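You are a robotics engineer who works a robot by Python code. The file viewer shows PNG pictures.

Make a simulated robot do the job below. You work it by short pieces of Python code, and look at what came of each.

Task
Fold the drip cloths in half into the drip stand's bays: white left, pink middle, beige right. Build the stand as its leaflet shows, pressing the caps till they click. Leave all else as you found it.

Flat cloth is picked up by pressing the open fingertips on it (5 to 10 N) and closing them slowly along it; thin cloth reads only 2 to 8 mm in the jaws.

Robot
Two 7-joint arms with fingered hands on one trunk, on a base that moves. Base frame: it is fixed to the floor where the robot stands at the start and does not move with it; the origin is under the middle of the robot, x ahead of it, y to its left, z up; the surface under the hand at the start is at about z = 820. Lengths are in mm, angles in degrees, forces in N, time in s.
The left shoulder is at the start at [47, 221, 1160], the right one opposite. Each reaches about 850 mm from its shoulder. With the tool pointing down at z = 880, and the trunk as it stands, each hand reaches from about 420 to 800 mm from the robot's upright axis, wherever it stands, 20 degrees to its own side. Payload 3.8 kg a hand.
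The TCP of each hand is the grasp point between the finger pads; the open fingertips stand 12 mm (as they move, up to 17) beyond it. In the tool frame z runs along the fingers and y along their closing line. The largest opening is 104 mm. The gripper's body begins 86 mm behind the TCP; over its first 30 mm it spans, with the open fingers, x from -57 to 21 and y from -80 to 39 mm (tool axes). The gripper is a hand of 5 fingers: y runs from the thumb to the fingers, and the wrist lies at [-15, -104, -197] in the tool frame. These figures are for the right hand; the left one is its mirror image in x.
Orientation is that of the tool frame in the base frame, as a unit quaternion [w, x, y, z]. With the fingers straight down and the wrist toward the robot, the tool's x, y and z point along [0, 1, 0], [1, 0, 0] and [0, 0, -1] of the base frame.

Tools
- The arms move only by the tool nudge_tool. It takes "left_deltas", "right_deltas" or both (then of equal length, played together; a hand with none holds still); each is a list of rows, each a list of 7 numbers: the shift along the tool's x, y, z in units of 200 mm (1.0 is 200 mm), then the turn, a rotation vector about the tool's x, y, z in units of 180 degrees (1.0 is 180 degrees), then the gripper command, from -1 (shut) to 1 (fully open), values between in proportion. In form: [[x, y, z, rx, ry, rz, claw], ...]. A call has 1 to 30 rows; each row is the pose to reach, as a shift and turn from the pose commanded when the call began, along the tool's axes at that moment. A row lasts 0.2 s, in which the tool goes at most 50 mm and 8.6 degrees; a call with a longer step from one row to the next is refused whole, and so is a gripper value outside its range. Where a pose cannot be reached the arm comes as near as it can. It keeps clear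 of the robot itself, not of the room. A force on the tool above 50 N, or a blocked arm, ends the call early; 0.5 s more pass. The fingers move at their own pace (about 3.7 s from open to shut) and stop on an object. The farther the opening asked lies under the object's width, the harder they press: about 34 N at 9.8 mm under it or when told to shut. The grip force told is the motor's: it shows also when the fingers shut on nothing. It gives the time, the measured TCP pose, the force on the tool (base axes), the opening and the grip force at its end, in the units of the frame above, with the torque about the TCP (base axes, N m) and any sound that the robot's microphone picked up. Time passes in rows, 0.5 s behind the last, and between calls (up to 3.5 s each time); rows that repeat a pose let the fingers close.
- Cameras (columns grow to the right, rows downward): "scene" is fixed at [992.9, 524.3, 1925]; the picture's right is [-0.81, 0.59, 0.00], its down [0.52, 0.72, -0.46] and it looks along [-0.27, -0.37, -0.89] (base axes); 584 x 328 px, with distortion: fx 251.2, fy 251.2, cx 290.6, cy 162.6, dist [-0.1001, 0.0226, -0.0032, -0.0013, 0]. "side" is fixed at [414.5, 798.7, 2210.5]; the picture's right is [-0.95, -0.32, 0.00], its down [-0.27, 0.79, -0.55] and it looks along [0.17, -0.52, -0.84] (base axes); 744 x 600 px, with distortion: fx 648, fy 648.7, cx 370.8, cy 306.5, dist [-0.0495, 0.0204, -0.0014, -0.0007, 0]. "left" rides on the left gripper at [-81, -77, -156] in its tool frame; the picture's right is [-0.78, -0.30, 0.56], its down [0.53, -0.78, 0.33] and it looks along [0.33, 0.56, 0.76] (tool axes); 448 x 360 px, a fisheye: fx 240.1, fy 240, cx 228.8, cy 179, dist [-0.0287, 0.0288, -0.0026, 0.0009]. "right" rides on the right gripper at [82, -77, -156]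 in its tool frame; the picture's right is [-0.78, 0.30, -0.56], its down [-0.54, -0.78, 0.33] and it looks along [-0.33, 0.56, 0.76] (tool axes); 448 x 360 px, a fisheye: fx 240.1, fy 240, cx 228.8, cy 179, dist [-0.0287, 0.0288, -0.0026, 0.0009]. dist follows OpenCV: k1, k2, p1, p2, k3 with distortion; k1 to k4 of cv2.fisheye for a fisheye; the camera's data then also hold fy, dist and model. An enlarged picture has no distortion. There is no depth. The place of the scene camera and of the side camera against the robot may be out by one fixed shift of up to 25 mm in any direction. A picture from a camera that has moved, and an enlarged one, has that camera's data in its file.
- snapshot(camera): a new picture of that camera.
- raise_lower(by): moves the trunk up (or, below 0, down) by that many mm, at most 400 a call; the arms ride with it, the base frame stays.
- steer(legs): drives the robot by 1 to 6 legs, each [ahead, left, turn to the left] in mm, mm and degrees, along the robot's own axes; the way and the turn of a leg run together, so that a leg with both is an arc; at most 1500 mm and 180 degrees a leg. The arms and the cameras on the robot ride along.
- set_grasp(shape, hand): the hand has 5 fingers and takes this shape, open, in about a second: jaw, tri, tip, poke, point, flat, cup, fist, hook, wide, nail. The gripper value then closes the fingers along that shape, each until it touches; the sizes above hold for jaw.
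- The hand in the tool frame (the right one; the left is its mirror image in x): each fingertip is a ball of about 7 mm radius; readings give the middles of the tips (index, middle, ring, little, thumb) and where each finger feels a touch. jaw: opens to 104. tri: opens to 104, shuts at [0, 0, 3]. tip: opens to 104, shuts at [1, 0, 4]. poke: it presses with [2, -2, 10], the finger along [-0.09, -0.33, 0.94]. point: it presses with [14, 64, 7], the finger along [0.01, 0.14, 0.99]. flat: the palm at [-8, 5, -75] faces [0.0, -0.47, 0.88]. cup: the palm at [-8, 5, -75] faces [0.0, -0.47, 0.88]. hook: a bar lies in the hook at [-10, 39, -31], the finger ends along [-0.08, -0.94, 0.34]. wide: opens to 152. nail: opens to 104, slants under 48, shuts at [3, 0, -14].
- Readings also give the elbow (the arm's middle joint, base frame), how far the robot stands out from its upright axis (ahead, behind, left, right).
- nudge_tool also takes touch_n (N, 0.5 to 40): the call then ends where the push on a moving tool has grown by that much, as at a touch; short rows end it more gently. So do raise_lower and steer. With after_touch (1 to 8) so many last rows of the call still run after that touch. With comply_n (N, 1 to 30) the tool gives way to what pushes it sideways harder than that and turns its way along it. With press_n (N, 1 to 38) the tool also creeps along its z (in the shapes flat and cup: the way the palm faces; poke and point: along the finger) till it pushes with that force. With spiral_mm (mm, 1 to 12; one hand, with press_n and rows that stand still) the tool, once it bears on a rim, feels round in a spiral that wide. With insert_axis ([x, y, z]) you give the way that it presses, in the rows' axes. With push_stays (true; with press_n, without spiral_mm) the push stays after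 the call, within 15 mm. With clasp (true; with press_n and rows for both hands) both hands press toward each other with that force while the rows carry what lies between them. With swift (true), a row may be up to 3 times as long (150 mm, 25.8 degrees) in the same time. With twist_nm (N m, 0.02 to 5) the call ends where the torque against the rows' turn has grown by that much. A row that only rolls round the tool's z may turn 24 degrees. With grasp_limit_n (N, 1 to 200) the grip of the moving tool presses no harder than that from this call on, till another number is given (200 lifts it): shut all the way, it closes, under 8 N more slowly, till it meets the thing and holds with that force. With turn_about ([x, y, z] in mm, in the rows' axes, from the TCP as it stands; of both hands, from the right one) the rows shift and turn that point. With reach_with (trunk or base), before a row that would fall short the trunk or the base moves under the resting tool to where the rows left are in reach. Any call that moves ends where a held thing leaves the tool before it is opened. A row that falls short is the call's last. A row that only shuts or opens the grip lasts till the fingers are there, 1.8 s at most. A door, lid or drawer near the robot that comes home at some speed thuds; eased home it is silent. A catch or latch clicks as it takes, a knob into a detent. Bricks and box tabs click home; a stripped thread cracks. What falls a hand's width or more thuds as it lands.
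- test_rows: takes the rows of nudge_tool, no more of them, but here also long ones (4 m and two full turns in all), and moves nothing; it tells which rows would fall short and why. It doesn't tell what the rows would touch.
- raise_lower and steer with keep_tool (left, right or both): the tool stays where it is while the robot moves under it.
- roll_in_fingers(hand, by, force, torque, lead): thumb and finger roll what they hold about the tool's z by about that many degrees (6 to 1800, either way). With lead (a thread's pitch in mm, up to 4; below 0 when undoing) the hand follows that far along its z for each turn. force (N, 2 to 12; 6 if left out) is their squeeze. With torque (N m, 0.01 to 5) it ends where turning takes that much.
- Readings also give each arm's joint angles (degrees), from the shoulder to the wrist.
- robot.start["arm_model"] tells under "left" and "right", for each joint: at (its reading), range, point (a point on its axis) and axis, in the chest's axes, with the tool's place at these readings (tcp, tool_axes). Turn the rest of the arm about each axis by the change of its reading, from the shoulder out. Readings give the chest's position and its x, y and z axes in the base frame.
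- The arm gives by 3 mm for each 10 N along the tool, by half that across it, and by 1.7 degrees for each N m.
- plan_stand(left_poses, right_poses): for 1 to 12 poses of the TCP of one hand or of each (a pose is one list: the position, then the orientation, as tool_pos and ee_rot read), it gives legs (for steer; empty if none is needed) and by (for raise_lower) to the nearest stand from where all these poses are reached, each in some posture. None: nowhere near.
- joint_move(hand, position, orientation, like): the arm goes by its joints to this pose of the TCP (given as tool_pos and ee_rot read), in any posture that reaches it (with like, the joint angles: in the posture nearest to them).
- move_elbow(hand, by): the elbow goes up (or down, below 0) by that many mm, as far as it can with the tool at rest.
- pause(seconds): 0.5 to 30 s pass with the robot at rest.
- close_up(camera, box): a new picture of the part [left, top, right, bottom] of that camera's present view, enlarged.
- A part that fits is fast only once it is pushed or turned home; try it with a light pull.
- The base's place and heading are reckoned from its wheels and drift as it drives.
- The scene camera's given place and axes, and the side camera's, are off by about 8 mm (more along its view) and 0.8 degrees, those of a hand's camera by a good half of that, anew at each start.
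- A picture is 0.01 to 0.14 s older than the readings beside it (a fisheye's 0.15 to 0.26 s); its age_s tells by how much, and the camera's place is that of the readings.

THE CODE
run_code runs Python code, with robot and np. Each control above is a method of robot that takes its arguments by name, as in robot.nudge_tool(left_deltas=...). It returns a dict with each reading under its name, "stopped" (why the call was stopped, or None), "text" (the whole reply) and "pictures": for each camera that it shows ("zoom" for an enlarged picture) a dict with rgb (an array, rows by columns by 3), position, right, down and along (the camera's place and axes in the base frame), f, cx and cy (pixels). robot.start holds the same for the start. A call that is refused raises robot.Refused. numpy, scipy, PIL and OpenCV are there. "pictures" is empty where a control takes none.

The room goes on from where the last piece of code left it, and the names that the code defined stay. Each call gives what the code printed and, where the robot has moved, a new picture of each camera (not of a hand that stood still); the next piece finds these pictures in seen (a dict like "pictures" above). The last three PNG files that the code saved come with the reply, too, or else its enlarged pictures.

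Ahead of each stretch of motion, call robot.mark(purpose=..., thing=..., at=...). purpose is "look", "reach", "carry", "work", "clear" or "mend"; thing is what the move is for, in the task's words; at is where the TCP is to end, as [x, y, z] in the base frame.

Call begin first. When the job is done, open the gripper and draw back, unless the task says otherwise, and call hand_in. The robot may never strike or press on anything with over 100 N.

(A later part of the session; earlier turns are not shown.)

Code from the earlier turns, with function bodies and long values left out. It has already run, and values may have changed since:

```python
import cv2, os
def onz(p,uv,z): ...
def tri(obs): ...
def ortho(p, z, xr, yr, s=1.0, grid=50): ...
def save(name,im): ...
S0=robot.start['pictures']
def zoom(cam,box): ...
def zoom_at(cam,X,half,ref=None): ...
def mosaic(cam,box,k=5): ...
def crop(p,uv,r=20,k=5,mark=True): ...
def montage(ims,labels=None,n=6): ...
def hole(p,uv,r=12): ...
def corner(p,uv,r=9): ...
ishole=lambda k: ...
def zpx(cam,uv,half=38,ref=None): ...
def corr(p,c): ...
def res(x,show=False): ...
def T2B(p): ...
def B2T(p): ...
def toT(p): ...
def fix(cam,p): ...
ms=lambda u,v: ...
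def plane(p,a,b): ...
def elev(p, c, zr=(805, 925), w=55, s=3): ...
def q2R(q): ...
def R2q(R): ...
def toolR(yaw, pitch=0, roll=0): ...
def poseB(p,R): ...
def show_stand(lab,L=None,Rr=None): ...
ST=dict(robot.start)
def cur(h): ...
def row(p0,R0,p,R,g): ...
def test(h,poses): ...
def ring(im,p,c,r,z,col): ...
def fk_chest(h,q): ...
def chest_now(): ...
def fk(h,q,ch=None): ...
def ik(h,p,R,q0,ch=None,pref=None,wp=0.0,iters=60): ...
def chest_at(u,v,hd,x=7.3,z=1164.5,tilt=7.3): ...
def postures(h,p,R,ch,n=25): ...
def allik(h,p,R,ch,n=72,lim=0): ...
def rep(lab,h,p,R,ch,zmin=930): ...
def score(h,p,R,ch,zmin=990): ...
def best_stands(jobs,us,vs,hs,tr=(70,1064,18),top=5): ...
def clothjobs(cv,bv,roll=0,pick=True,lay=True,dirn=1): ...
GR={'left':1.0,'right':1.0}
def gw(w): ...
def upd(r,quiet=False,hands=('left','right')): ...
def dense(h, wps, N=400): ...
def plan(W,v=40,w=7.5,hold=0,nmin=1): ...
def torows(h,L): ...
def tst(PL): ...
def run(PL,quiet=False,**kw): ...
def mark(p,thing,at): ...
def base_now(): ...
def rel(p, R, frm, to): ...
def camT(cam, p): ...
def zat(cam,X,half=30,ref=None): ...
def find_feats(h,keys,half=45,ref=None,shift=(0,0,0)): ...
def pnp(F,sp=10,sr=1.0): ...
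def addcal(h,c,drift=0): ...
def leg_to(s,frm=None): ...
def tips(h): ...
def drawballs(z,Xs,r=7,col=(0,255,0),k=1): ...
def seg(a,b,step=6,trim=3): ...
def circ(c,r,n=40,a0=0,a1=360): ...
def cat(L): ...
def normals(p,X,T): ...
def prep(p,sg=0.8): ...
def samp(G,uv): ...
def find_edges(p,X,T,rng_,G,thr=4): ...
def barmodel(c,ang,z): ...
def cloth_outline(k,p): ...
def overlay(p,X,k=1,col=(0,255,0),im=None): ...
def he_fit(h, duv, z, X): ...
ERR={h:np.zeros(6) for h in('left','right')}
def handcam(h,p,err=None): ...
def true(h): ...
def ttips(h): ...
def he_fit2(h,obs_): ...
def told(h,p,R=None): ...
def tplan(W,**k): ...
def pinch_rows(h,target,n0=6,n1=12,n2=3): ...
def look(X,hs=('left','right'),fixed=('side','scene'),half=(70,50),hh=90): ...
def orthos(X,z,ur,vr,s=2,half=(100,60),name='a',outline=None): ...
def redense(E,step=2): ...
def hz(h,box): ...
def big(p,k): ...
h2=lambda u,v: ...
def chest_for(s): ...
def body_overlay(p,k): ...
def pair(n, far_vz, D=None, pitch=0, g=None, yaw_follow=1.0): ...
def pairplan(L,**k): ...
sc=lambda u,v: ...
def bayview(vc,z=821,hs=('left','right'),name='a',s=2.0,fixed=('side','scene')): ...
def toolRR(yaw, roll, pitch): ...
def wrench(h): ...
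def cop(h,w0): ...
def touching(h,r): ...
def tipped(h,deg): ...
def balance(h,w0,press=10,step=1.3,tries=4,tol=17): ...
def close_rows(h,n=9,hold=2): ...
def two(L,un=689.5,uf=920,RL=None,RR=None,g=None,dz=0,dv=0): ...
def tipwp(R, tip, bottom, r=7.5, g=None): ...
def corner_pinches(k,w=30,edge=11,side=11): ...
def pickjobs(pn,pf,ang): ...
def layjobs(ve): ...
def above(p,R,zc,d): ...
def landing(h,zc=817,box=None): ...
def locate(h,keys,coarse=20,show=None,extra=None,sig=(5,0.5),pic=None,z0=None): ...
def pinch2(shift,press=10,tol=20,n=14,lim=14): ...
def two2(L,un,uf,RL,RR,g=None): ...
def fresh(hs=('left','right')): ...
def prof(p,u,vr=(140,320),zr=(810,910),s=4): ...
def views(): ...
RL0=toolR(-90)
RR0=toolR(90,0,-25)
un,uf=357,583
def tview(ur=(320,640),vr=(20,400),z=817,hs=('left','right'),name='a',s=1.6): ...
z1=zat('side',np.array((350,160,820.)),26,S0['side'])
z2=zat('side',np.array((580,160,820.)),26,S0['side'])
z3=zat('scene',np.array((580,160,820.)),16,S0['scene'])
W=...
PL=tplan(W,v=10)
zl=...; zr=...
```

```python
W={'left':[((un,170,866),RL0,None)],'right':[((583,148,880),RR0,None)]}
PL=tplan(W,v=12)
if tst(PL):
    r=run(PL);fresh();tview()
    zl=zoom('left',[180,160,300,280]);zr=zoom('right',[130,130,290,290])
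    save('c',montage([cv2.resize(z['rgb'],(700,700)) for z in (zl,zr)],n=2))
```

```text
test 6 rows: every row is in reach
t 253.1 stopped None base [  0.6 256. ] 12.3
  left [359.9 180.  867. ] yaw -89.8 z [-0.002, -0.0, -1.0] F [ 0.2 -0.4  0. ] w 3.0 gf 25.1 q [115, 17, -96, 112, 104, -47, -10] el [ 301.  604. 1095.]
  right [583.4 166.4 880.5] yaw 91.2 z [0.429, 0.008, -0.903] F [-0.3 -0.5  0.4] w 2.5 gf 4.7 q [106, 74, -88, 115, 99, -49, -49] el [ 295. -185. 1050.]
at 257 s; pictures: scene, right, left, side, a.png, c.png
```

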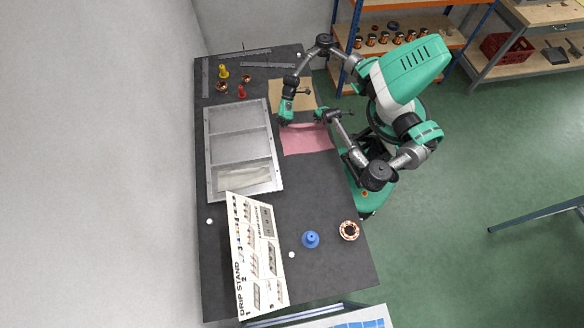

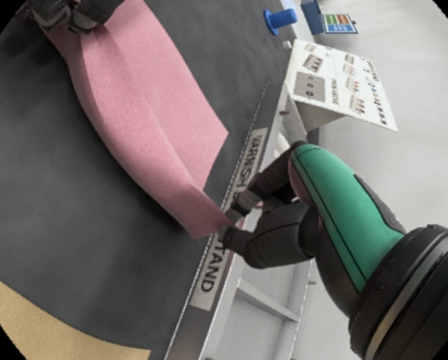

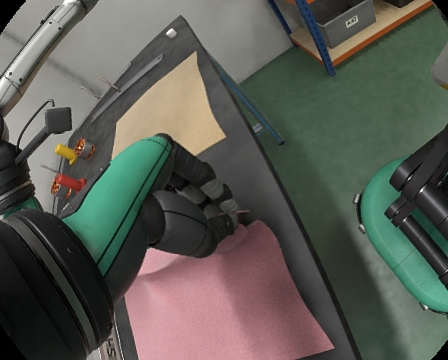

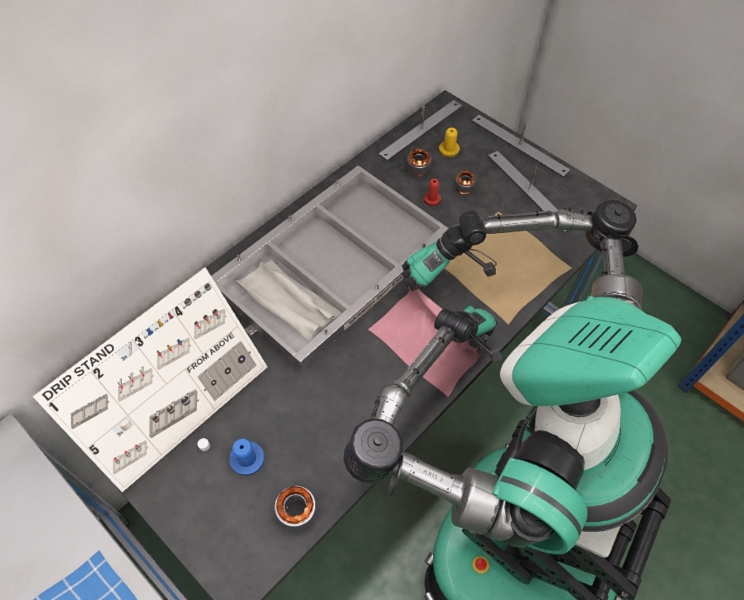

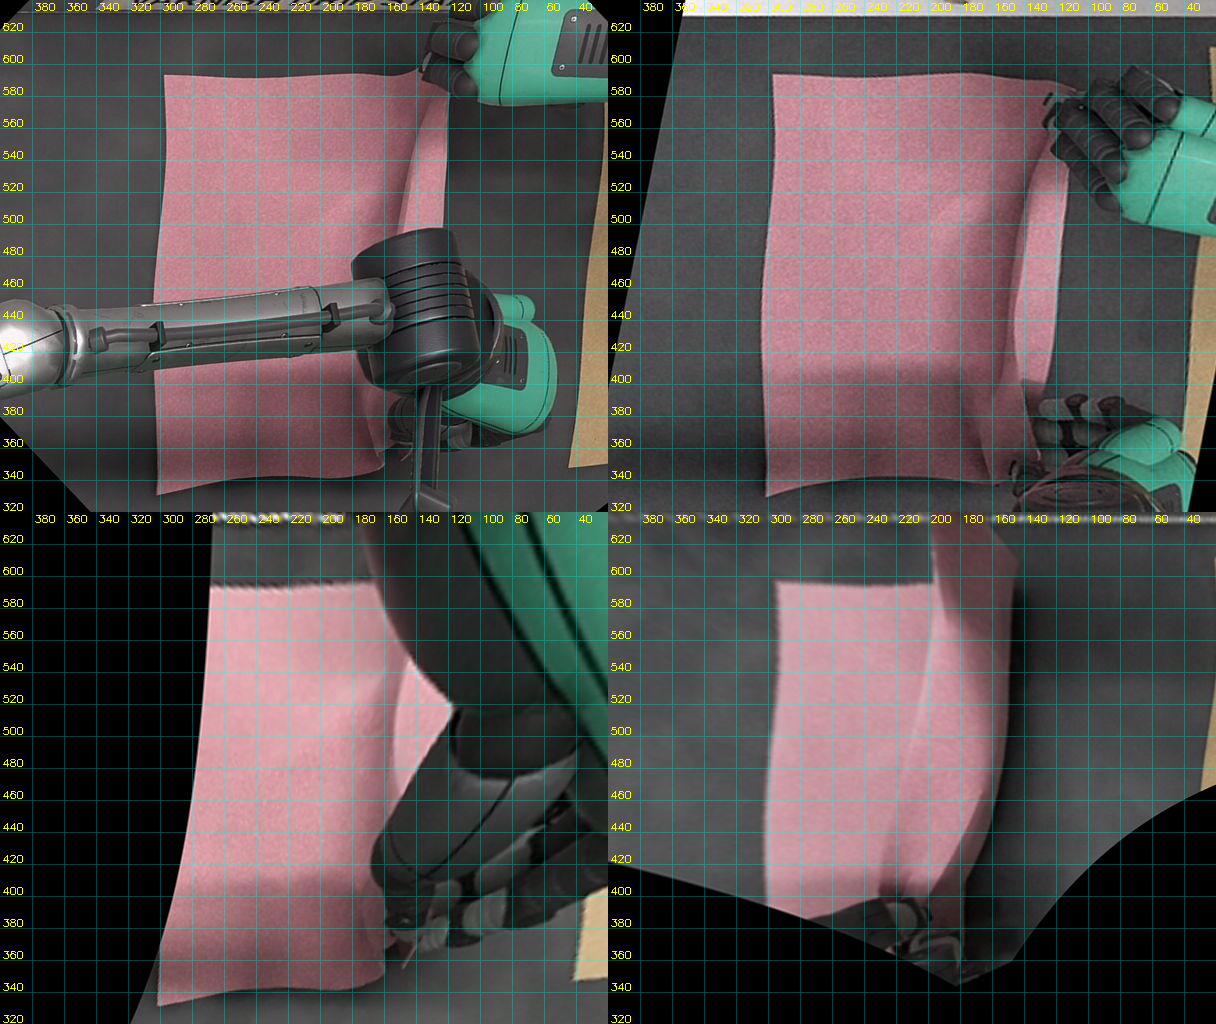

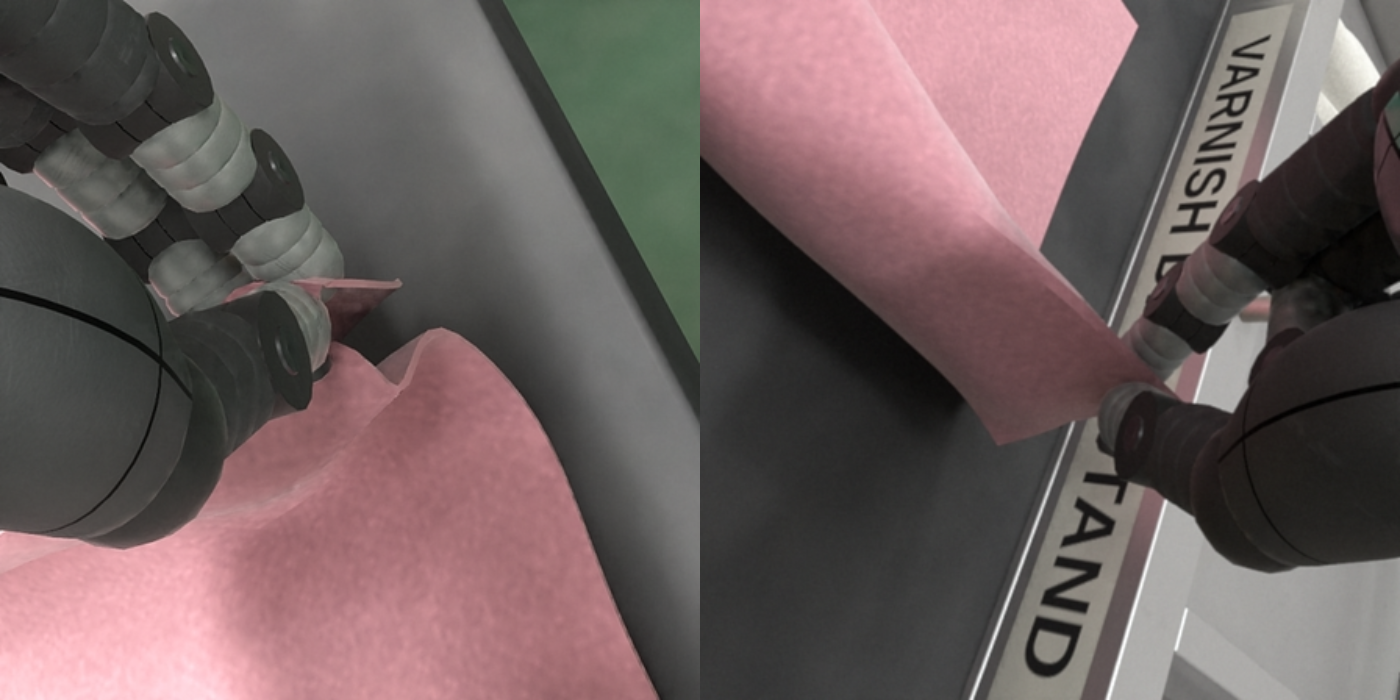

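```python
def cat_f(h,L,k=0.25,amax=25):
    a=5.
    for _ in range(30):
        s=np.sqrt(h*h+2*h*a);a=0.5*a+0.5*max(min(amax,k*(L-s)),1e-3)
    s=np.sqrt(h*h+2*h*a);return s-a*np.arcsinh(s/a)
e=345;Ln,Lf=186,208
W={'left':[((un,235,935),RL0,None),((un,335,1003),RL0,None),((un,e+8,1012),RL0,None)],'right':[((583,228,955),RR0,None),((583,330,1025),RR0,None),((583,e+2,1034),RR0,None)]}
for hn,hf in((178,200),(140,162),(90,112),(45,66),(22,40),(13,14)):
    W['left'].append(((un,e-Ln+cat_f(hn,Ln)+5,818+hn),RL0,None));W['right'].append(((583,e-Lf+cat_f(hf,Lf)-1,818+hf),RR0,None))
print([np.round(w[0]) for w in W['left']],[np.round(w[0]) for w in W['right']])
PL=tplan(W,v=20)
if tst(PL):
    r=run(PL);fresh();tview()
    zl=zoom('left',[180,160,300,280]);zr=zoom('right',[130,130,290,290])
    save('c',montage([cv2.resize(z['rgb'],(700,700)) for z in (zl,zr)],n=2))
```

```text
[array([357, 235, 935]), array([ 357,  335, 1003]), array([ 357,  353, 1012]), array([357., 335., 996.]), array([357., 281., 958.]), array([357., 225., 908.]), array([357., 187., 863.]), array([357., 173., 840.]), array([357., 168., 831.])] [array([583, 228, 955]), array([ 583,  330, 1025]), array([ 583,  347, 1034]), array([ 583.,  329., 1018.]), array([583., 274., 980.]), array([583., 215., 930.]), array([583., 174., 884.]), array([583., 156., 858.]), array([583., 141., 832.])]
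test 29 rows: every row is in reach
t 267.7 stopped None base [  0.6 256. ] 12.3
  left [358.2 177.5 834. ] yaw -89.2 z [-0.002, -0.0, -1.0] F [ 0.2 -0.1  3.3] w 3.2 gf 25.3 q [112, 16, -99, 112, 99, -45, -9] el [ 305.  600. 1079.]
  right [581.1 160.3 833. ] yaw 91.2 z [0.421, 0.01, -0.907] F [ 0.1 -0.2  0.5] w 2.5 gf 4.3 q [102, 74, -92, 114, 97, -43, -52] el [ 292. -187. 1043.]
at 268 s; pictures: scene, right, left, side, a.png, c.png
```

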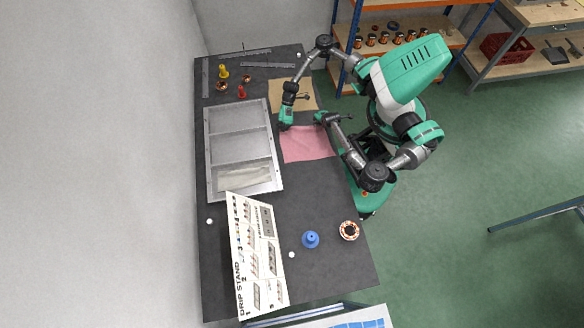

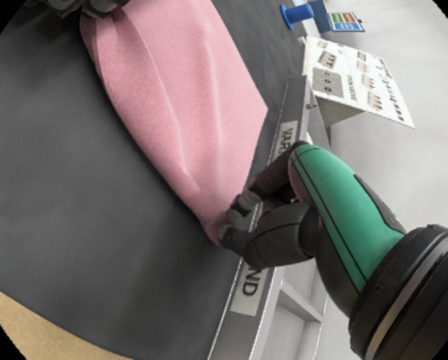

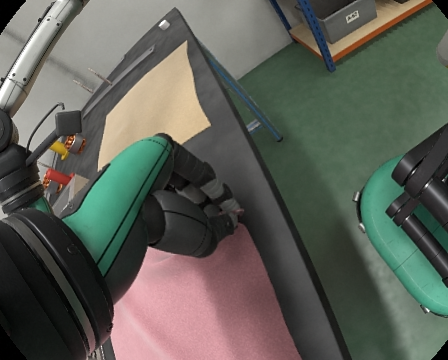

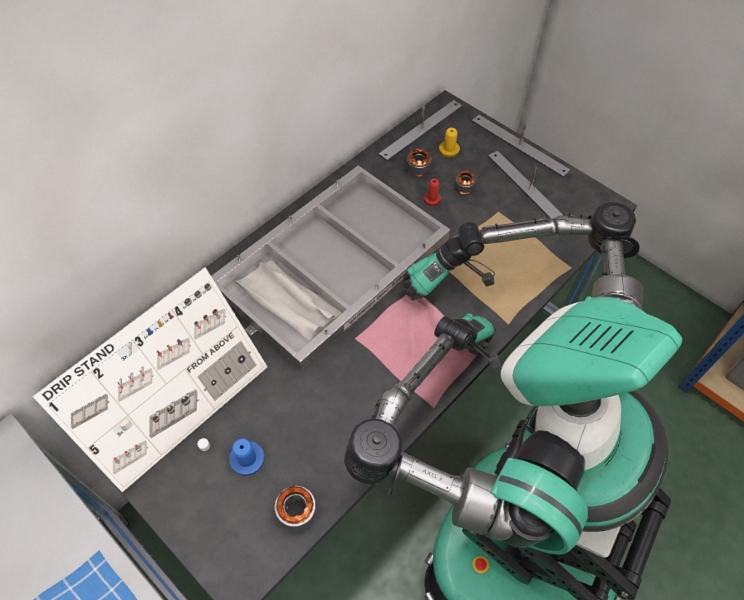

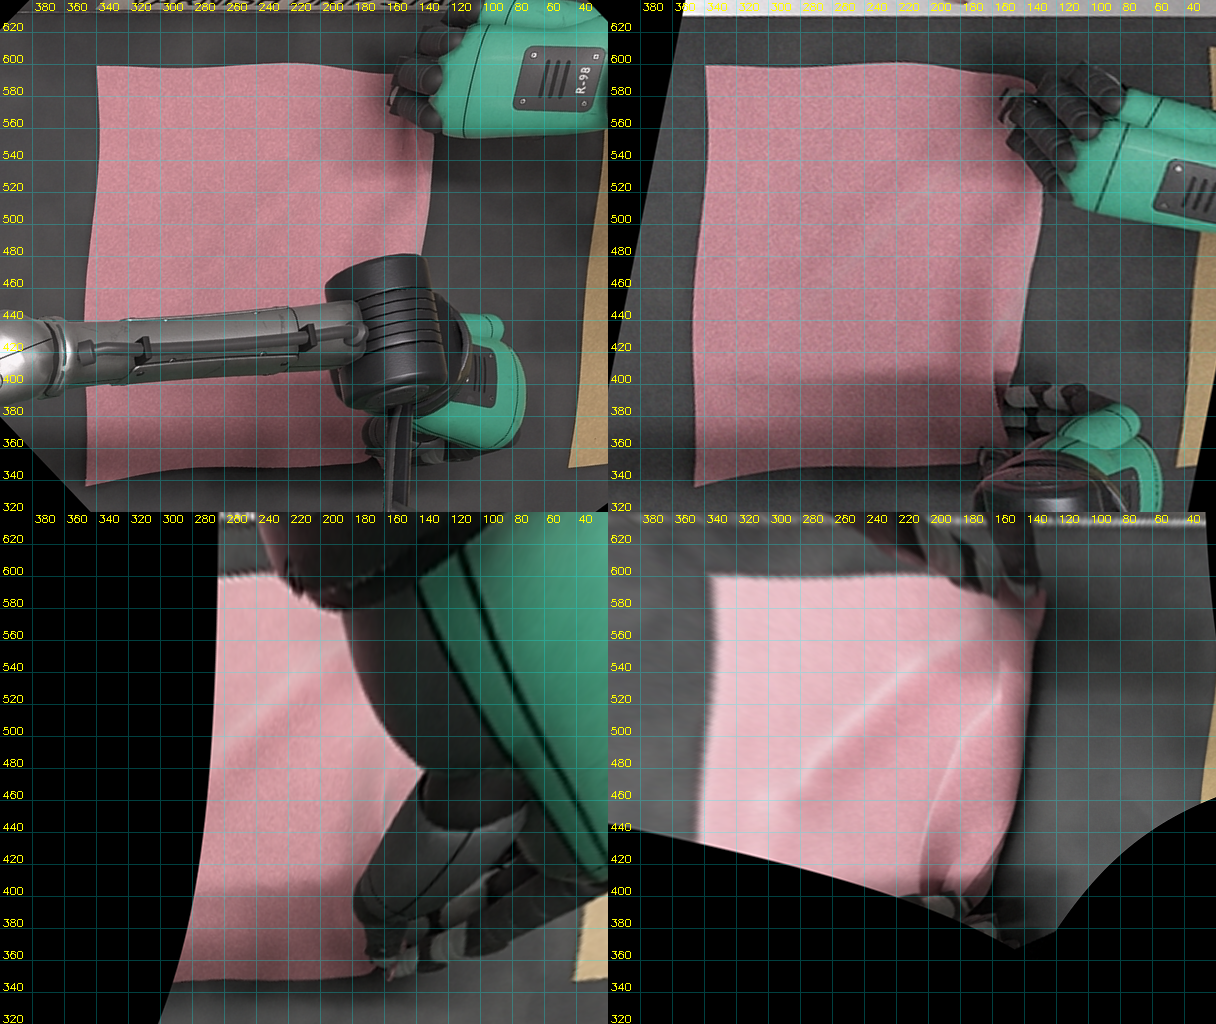

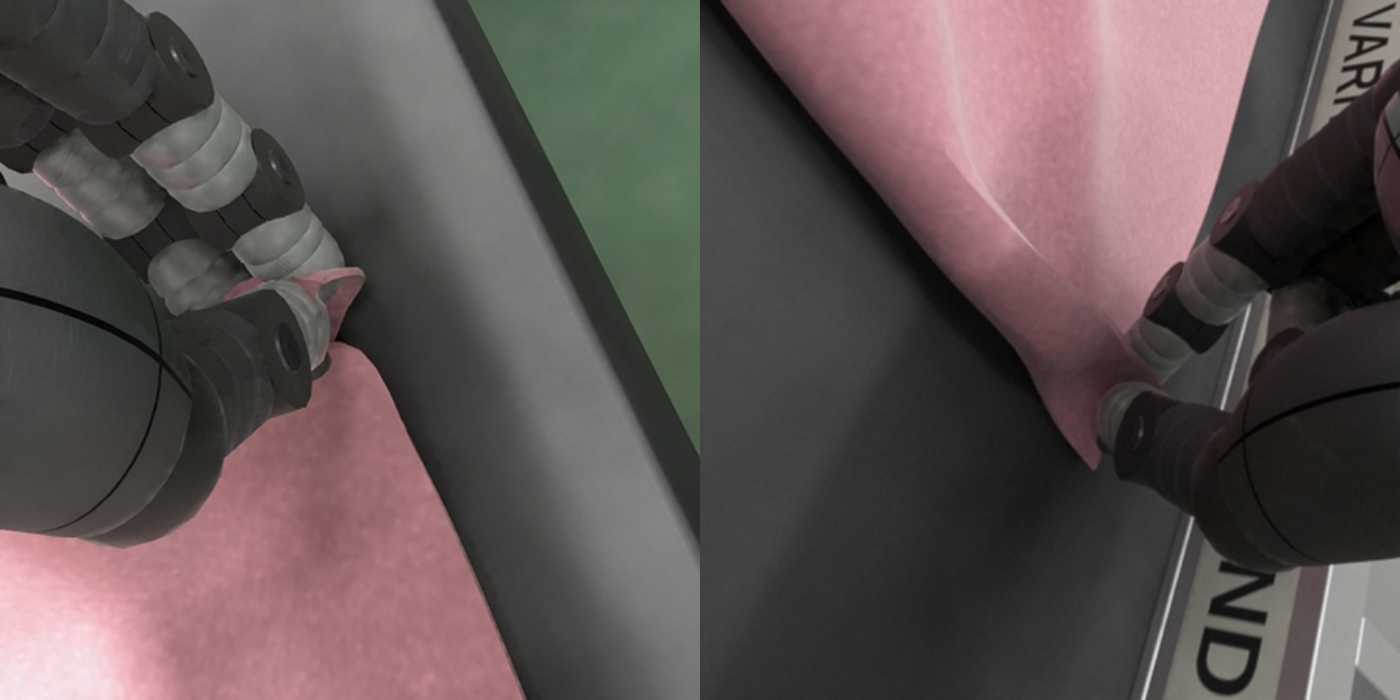

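```python
mark('clear','pink drip cloth',(580,160,875))
pl,pr=true('left')[0],true('right')[0]
PL=tplan({'left':[(pl+[0,0,6],RL0,None)],'right':[(pr+[0,0,5],RR0,None)]},v=6,nmin=1)
PL={h:[L[-1]] for h,L in PL.items()}
for h in PL: p,R,g=PL[h][-1];PL[h]+=[(p+[0,0,dz],R,gw(w)) for dz,w in((1,20),(3,24),(5,28),(8,32),(16,36))]
P2={'left':[((362,185,868),RL0,gw(50)),((372,216,868),RL0,gw(62))],'right':[((579,165,870),toolR(90,0,-14),gw(50)),((575,209,872),toolR(90),gw(62))]}
r=run(PL,quiet=True)
mark('reach','pink drip cloth',(575,209,828))
PL=tplan(P2,v=14,w=5)
if tst(PL):
    r=run(PL,quiet=True)
    r=upd(robot.set_grasp(shape='jaw',hand='right'));GR['right']=1.0
    fresh();tview()
```

```text
test 7 rows: every row is in reach
t 272.7 stopped None base [  0.6 256. ] 12.3
  left [375.  225.9 869.9] yaw -89.8 z [-0.0, 0.01, -1.0] F [-0.3  0.2  0. ] w 60.2 gf 0.2 q [113, 24, -94, 114, 107, -51, -17] el [ 284.  639. 1086.]
  right [575.5 229.2 873.5] yaw 90.9 z [0.002, -0.002, -1.0] F [0.1 0.  0.1] w 97.3 gf 0.0 q [107, 54, -88, 94, 116, -64, -44] el [ 366. -115. 1055.]
at 273 s; pictures: scene, right, left, side, a.png
```

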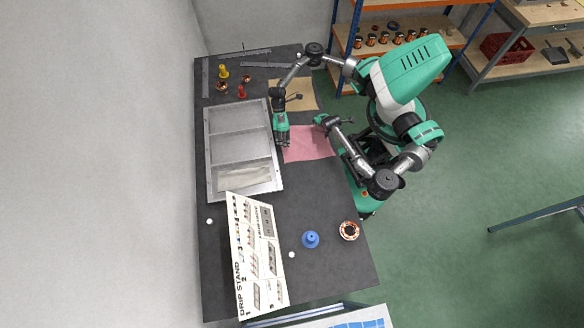

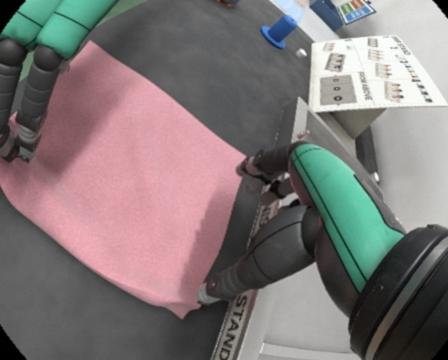

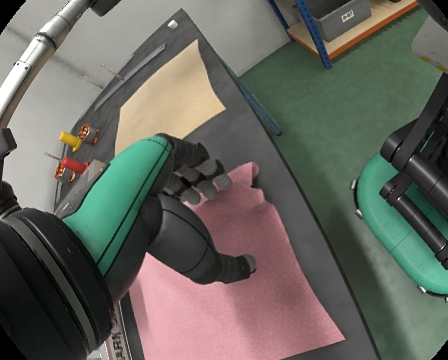

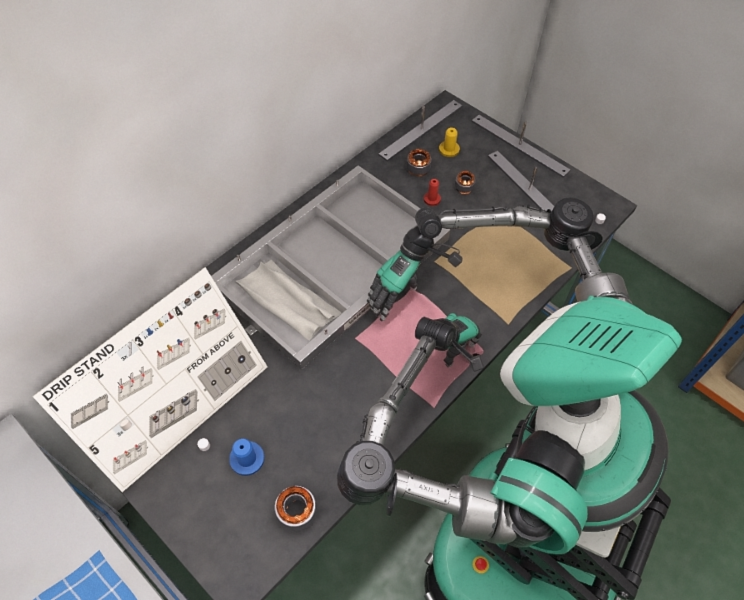

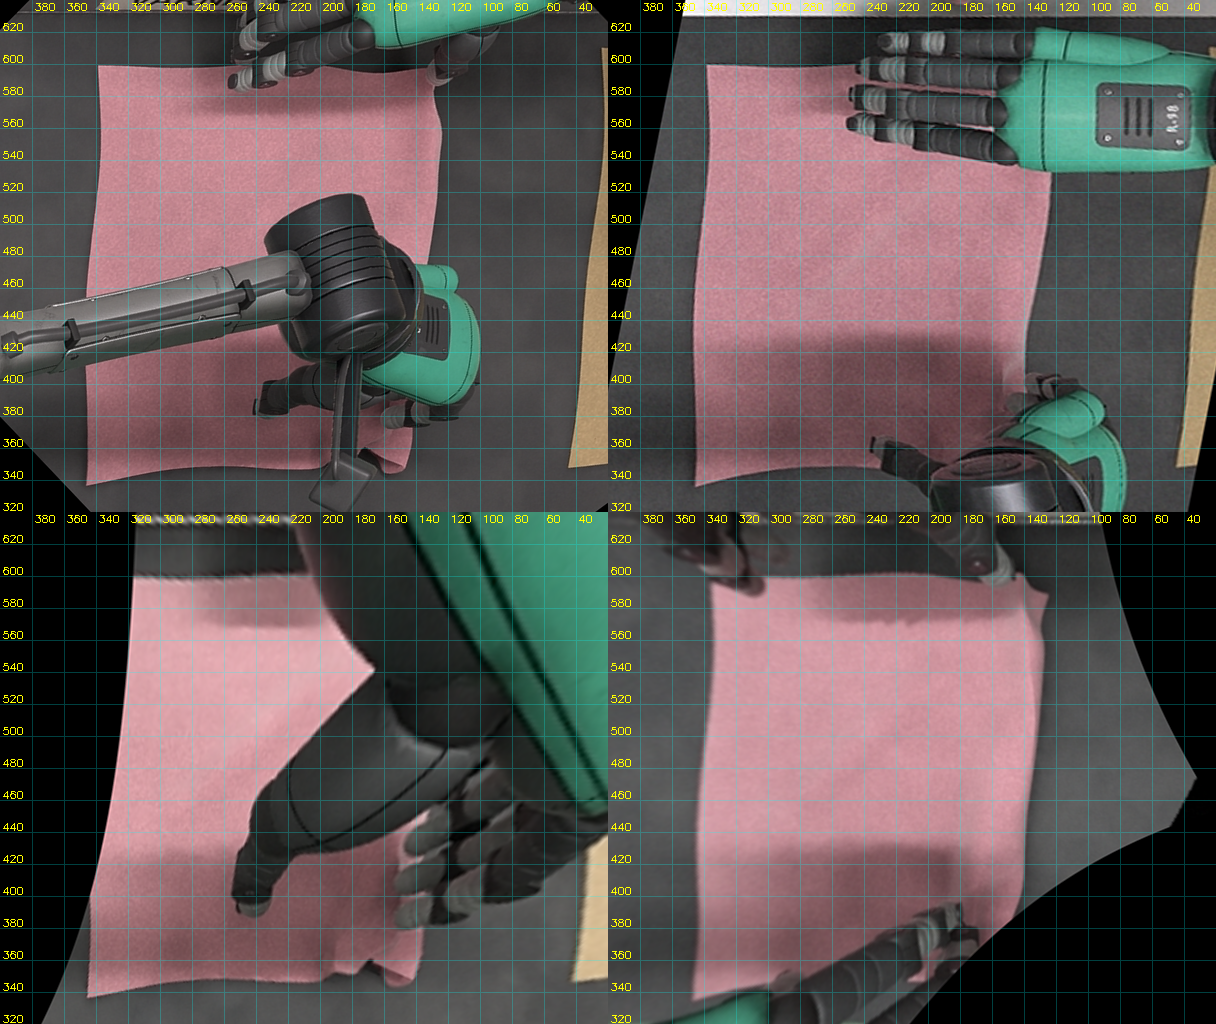

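```python
locate('left',['table','b'],4);locate('right',['tray','table','leaf'],4)
zl=zoom('left',[200,140,320,260]);zr=zoom('right',[130,240,250,360]);zr2=zoom('right',[0,110,110,220])
save('c',montage([cv2.resize(z['rgb'],(600,600)) for z in (zl,zr,zr2)],n=3))
z1=zat('side',np.array((355,175,820.)),20,S0['side']);z2=zat('side',np.array((585,160,820.)),20,S0['side'])
save('b',montage([z1['rgb'],z2['rgb']],n=2))
print(ST['left_fingertips'],ST['right_fingertips'])
```

```text
left err [ 0.8 -9.3 -3.2] [0.14, 0.09, -0.51] pts 170 / 173 med px 0.18 true [375.9 216.6 866.7]
right err [  0.5 -14.9  -2.2] [0.06, 0.06, -1.07] pts 276 / 313 med px 0.25 true [576.  214.3 871.3]
[[-6.5, 37.3, 4.1], [11.4, 37.8, 4.7], [27.9, 39.0, 0.4], [42.7, 39.9, -11.9], [0.1, -39.8, 3.3]] [[6.0, 58.4, 3.0], [-11.2, 54.5, 3.4], [-27.8, 54.6, 0.6], [-43.2, 50.6, -14.5], [-0.2, -58.9, 1.8]]
at 273 s; pictures: c.png, b.png
```

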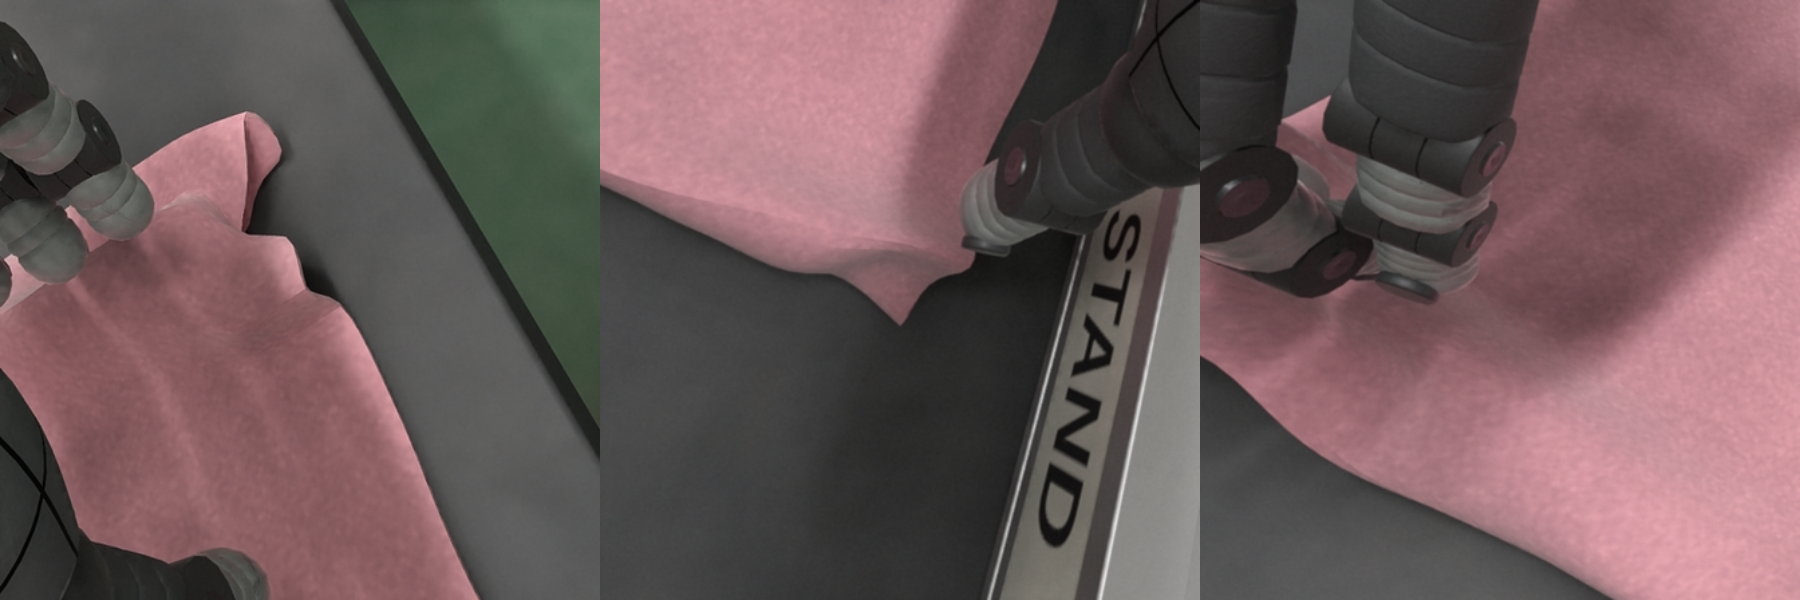

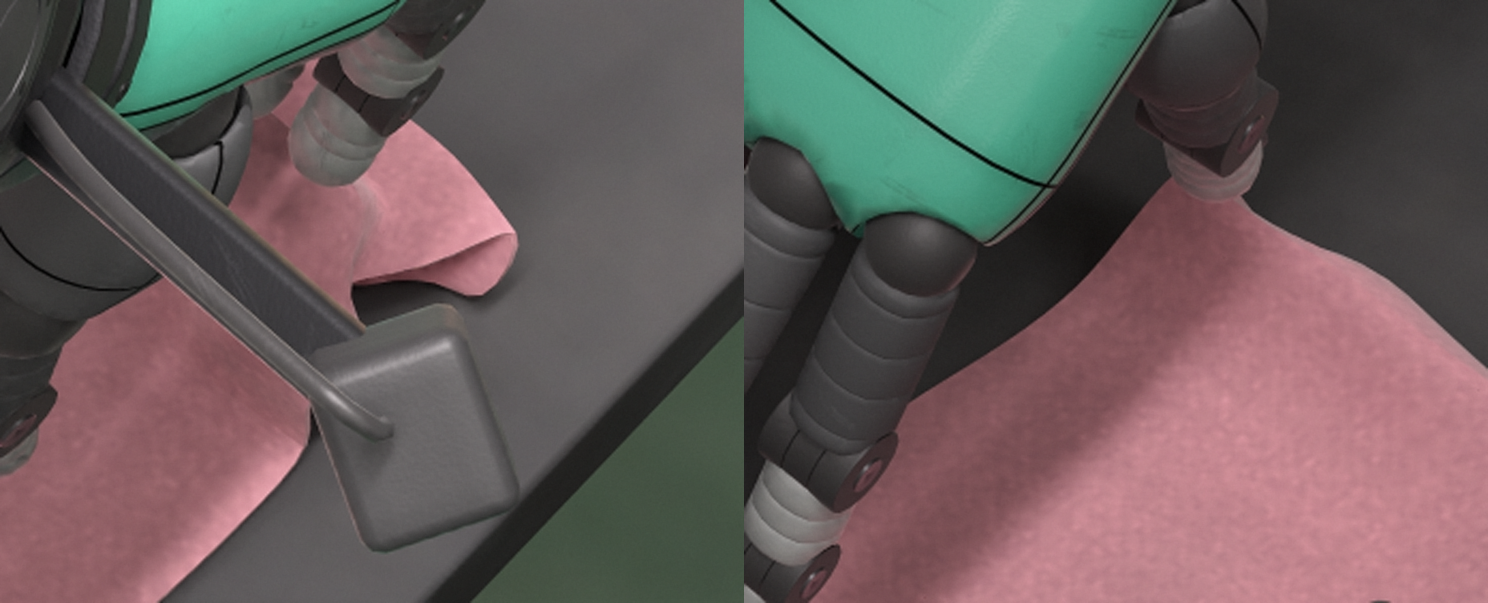

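```python
ERR['right'][1]=-16
RRv=toolR(90)
mark('reach','pink drip cloth',(575,209,828))
PL=tplan({'left':[((373,217.5,834),RL0,gw(57))],'right':[((575,209.5,834),RRv,gw(57))]},v=8,nmin=9,hold=1)
r=run(PL);fresh()
save('a',montage([landing('left',box=[170,140,320,290]),landing('right',box=[150,140,300,290])],n=2))
print(ttips('left'),ttips('right'))
```

```text
t 275.3 stopped None base [  0.6 256. ] 12.3
  left [371.9 227.1 837.2] yaw -89.2 z [-0.002, 0.002, -1.0] F [ 0.4 -0.1  0.5] w 56.8 gf 0.0 q [111, 25, -98, 115, 103, -47, -17] el [ 285.  642. 1075.]
  right [574.2 225.4 836.3] yaw 90.9 z [0.002, -0.002, -1.0] F [0.  0.2 0.3] w 58.3 gf 3.0 q [104, 55, -91, 94, 115, -60, -46] el [ 364. -118. 1044.]
[[367.4 182.2 829.4]
 [383.6 181.5 829.3]
 [401.  183.  833.8]
 [415.8 179.  845. ]
 [372.5 254.7 831.3]] [[568.6 246.7 830.8]
 [586.2 243.9 829.8]
 [602.3 244.9 834.3]
 [618.4 247.7 846.1]
 [574.7 174.3 830.9]]
at 275 s; pictures: scene, right, left, side, a.png
```

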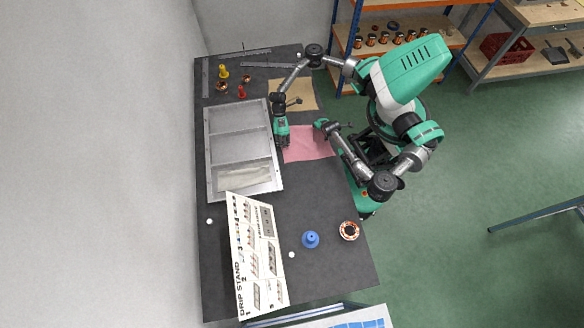

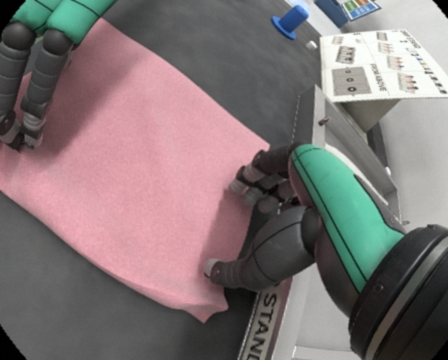

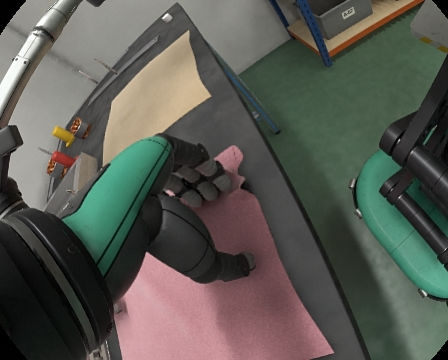

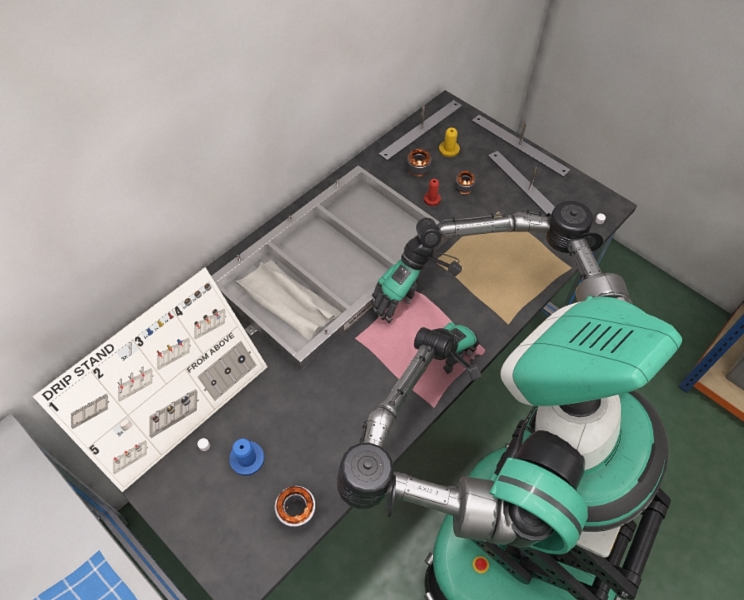

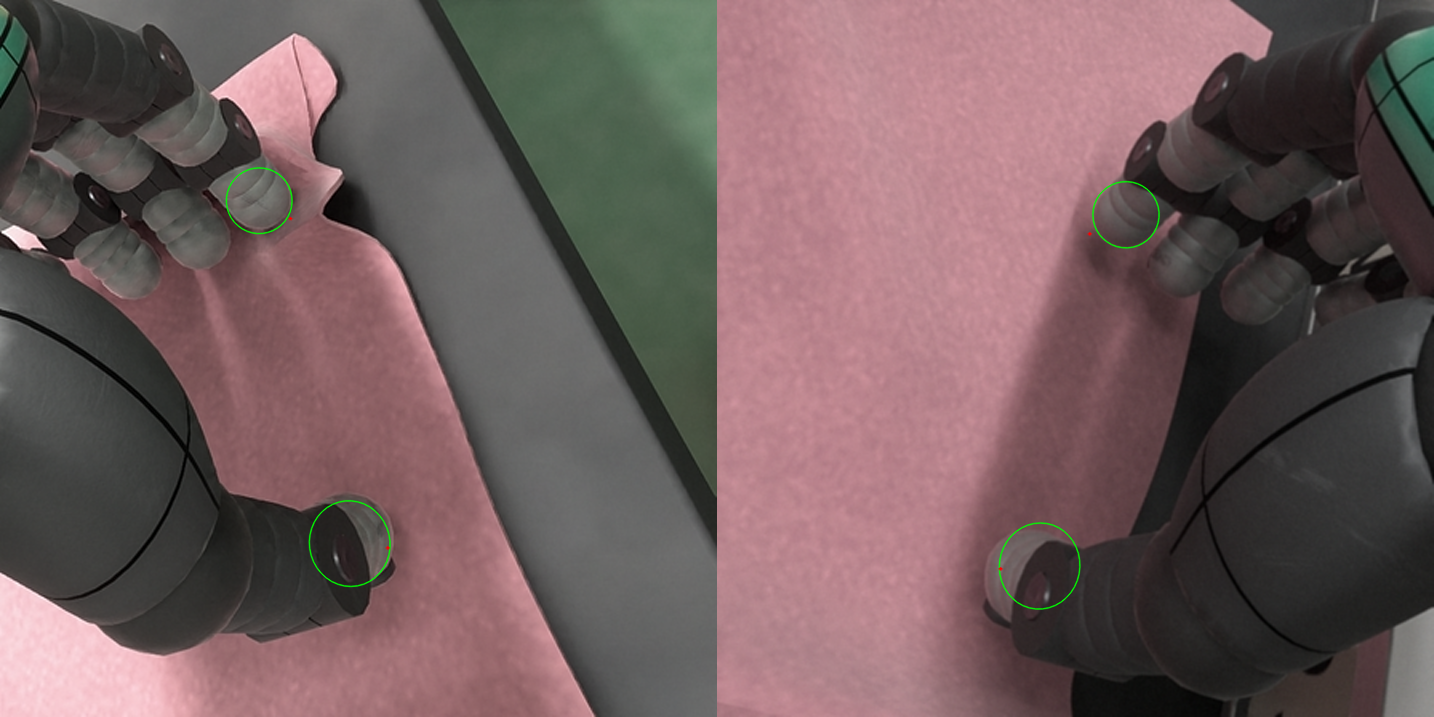

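```python
mark('work','pink drip cloth',(575,209,827))
ok=pinch2({'left':np.array([0,0,-3.]),'right':np.array([0,0,-4.])},lim=25)
fresh();tview()
zl=zoom('left',[170,140,320,290]);zr=zoom('right',[130,140,290,300])
save('c',montage([cv2.resize(z['rgb'],(700,700)) for z in (zl,zr)],n=2))
```

```text
{'left': array([29.1,  8.2]), 'right': array([-0.5,  8.5])} {'left': [0.002, -0.01, -1.0], 'right': [0.01, 0.0, -1.0]}
{'left': array([-15.1,   9. ]), 'right': array([-5. ,  8.7])} {'left': [0.005, -0.013, -1.0], 'right': [0.011, -0.002, -1.0]}
t 283.5 stopped None base [  0.6 256. ] 12.3
  left [369.6 224.5 830.2] yaw -89.5 z [0.002, -0.026, -1.0] F [-1.4 -3.4 11.9] w 4.2 gf 24.9 q [110, 25, -98, 115, 102, -45, -18] el [ 283.  644. 1067.]
  right [573.2 227.  830.2] yaw 90.9 z [0.006, 0.01, -1.0] F [-0.   2.9 11.1] w 7.0 gf 25.0 q [102, 54, -90, 94, 115, -60, -47] el [ 364. -118. 1040.]
left [[-4.0, 11.9, 4.3], [0.2, 7.3, -2.9]] [370.5 215.1 827. ]
right [[7.5, 15.3, 4.9], [3.0, 2.9, -1.3]] [573.7 211.  828. ]
at 284 s; pictures: scene, right, left, side, a.png, c.png
```

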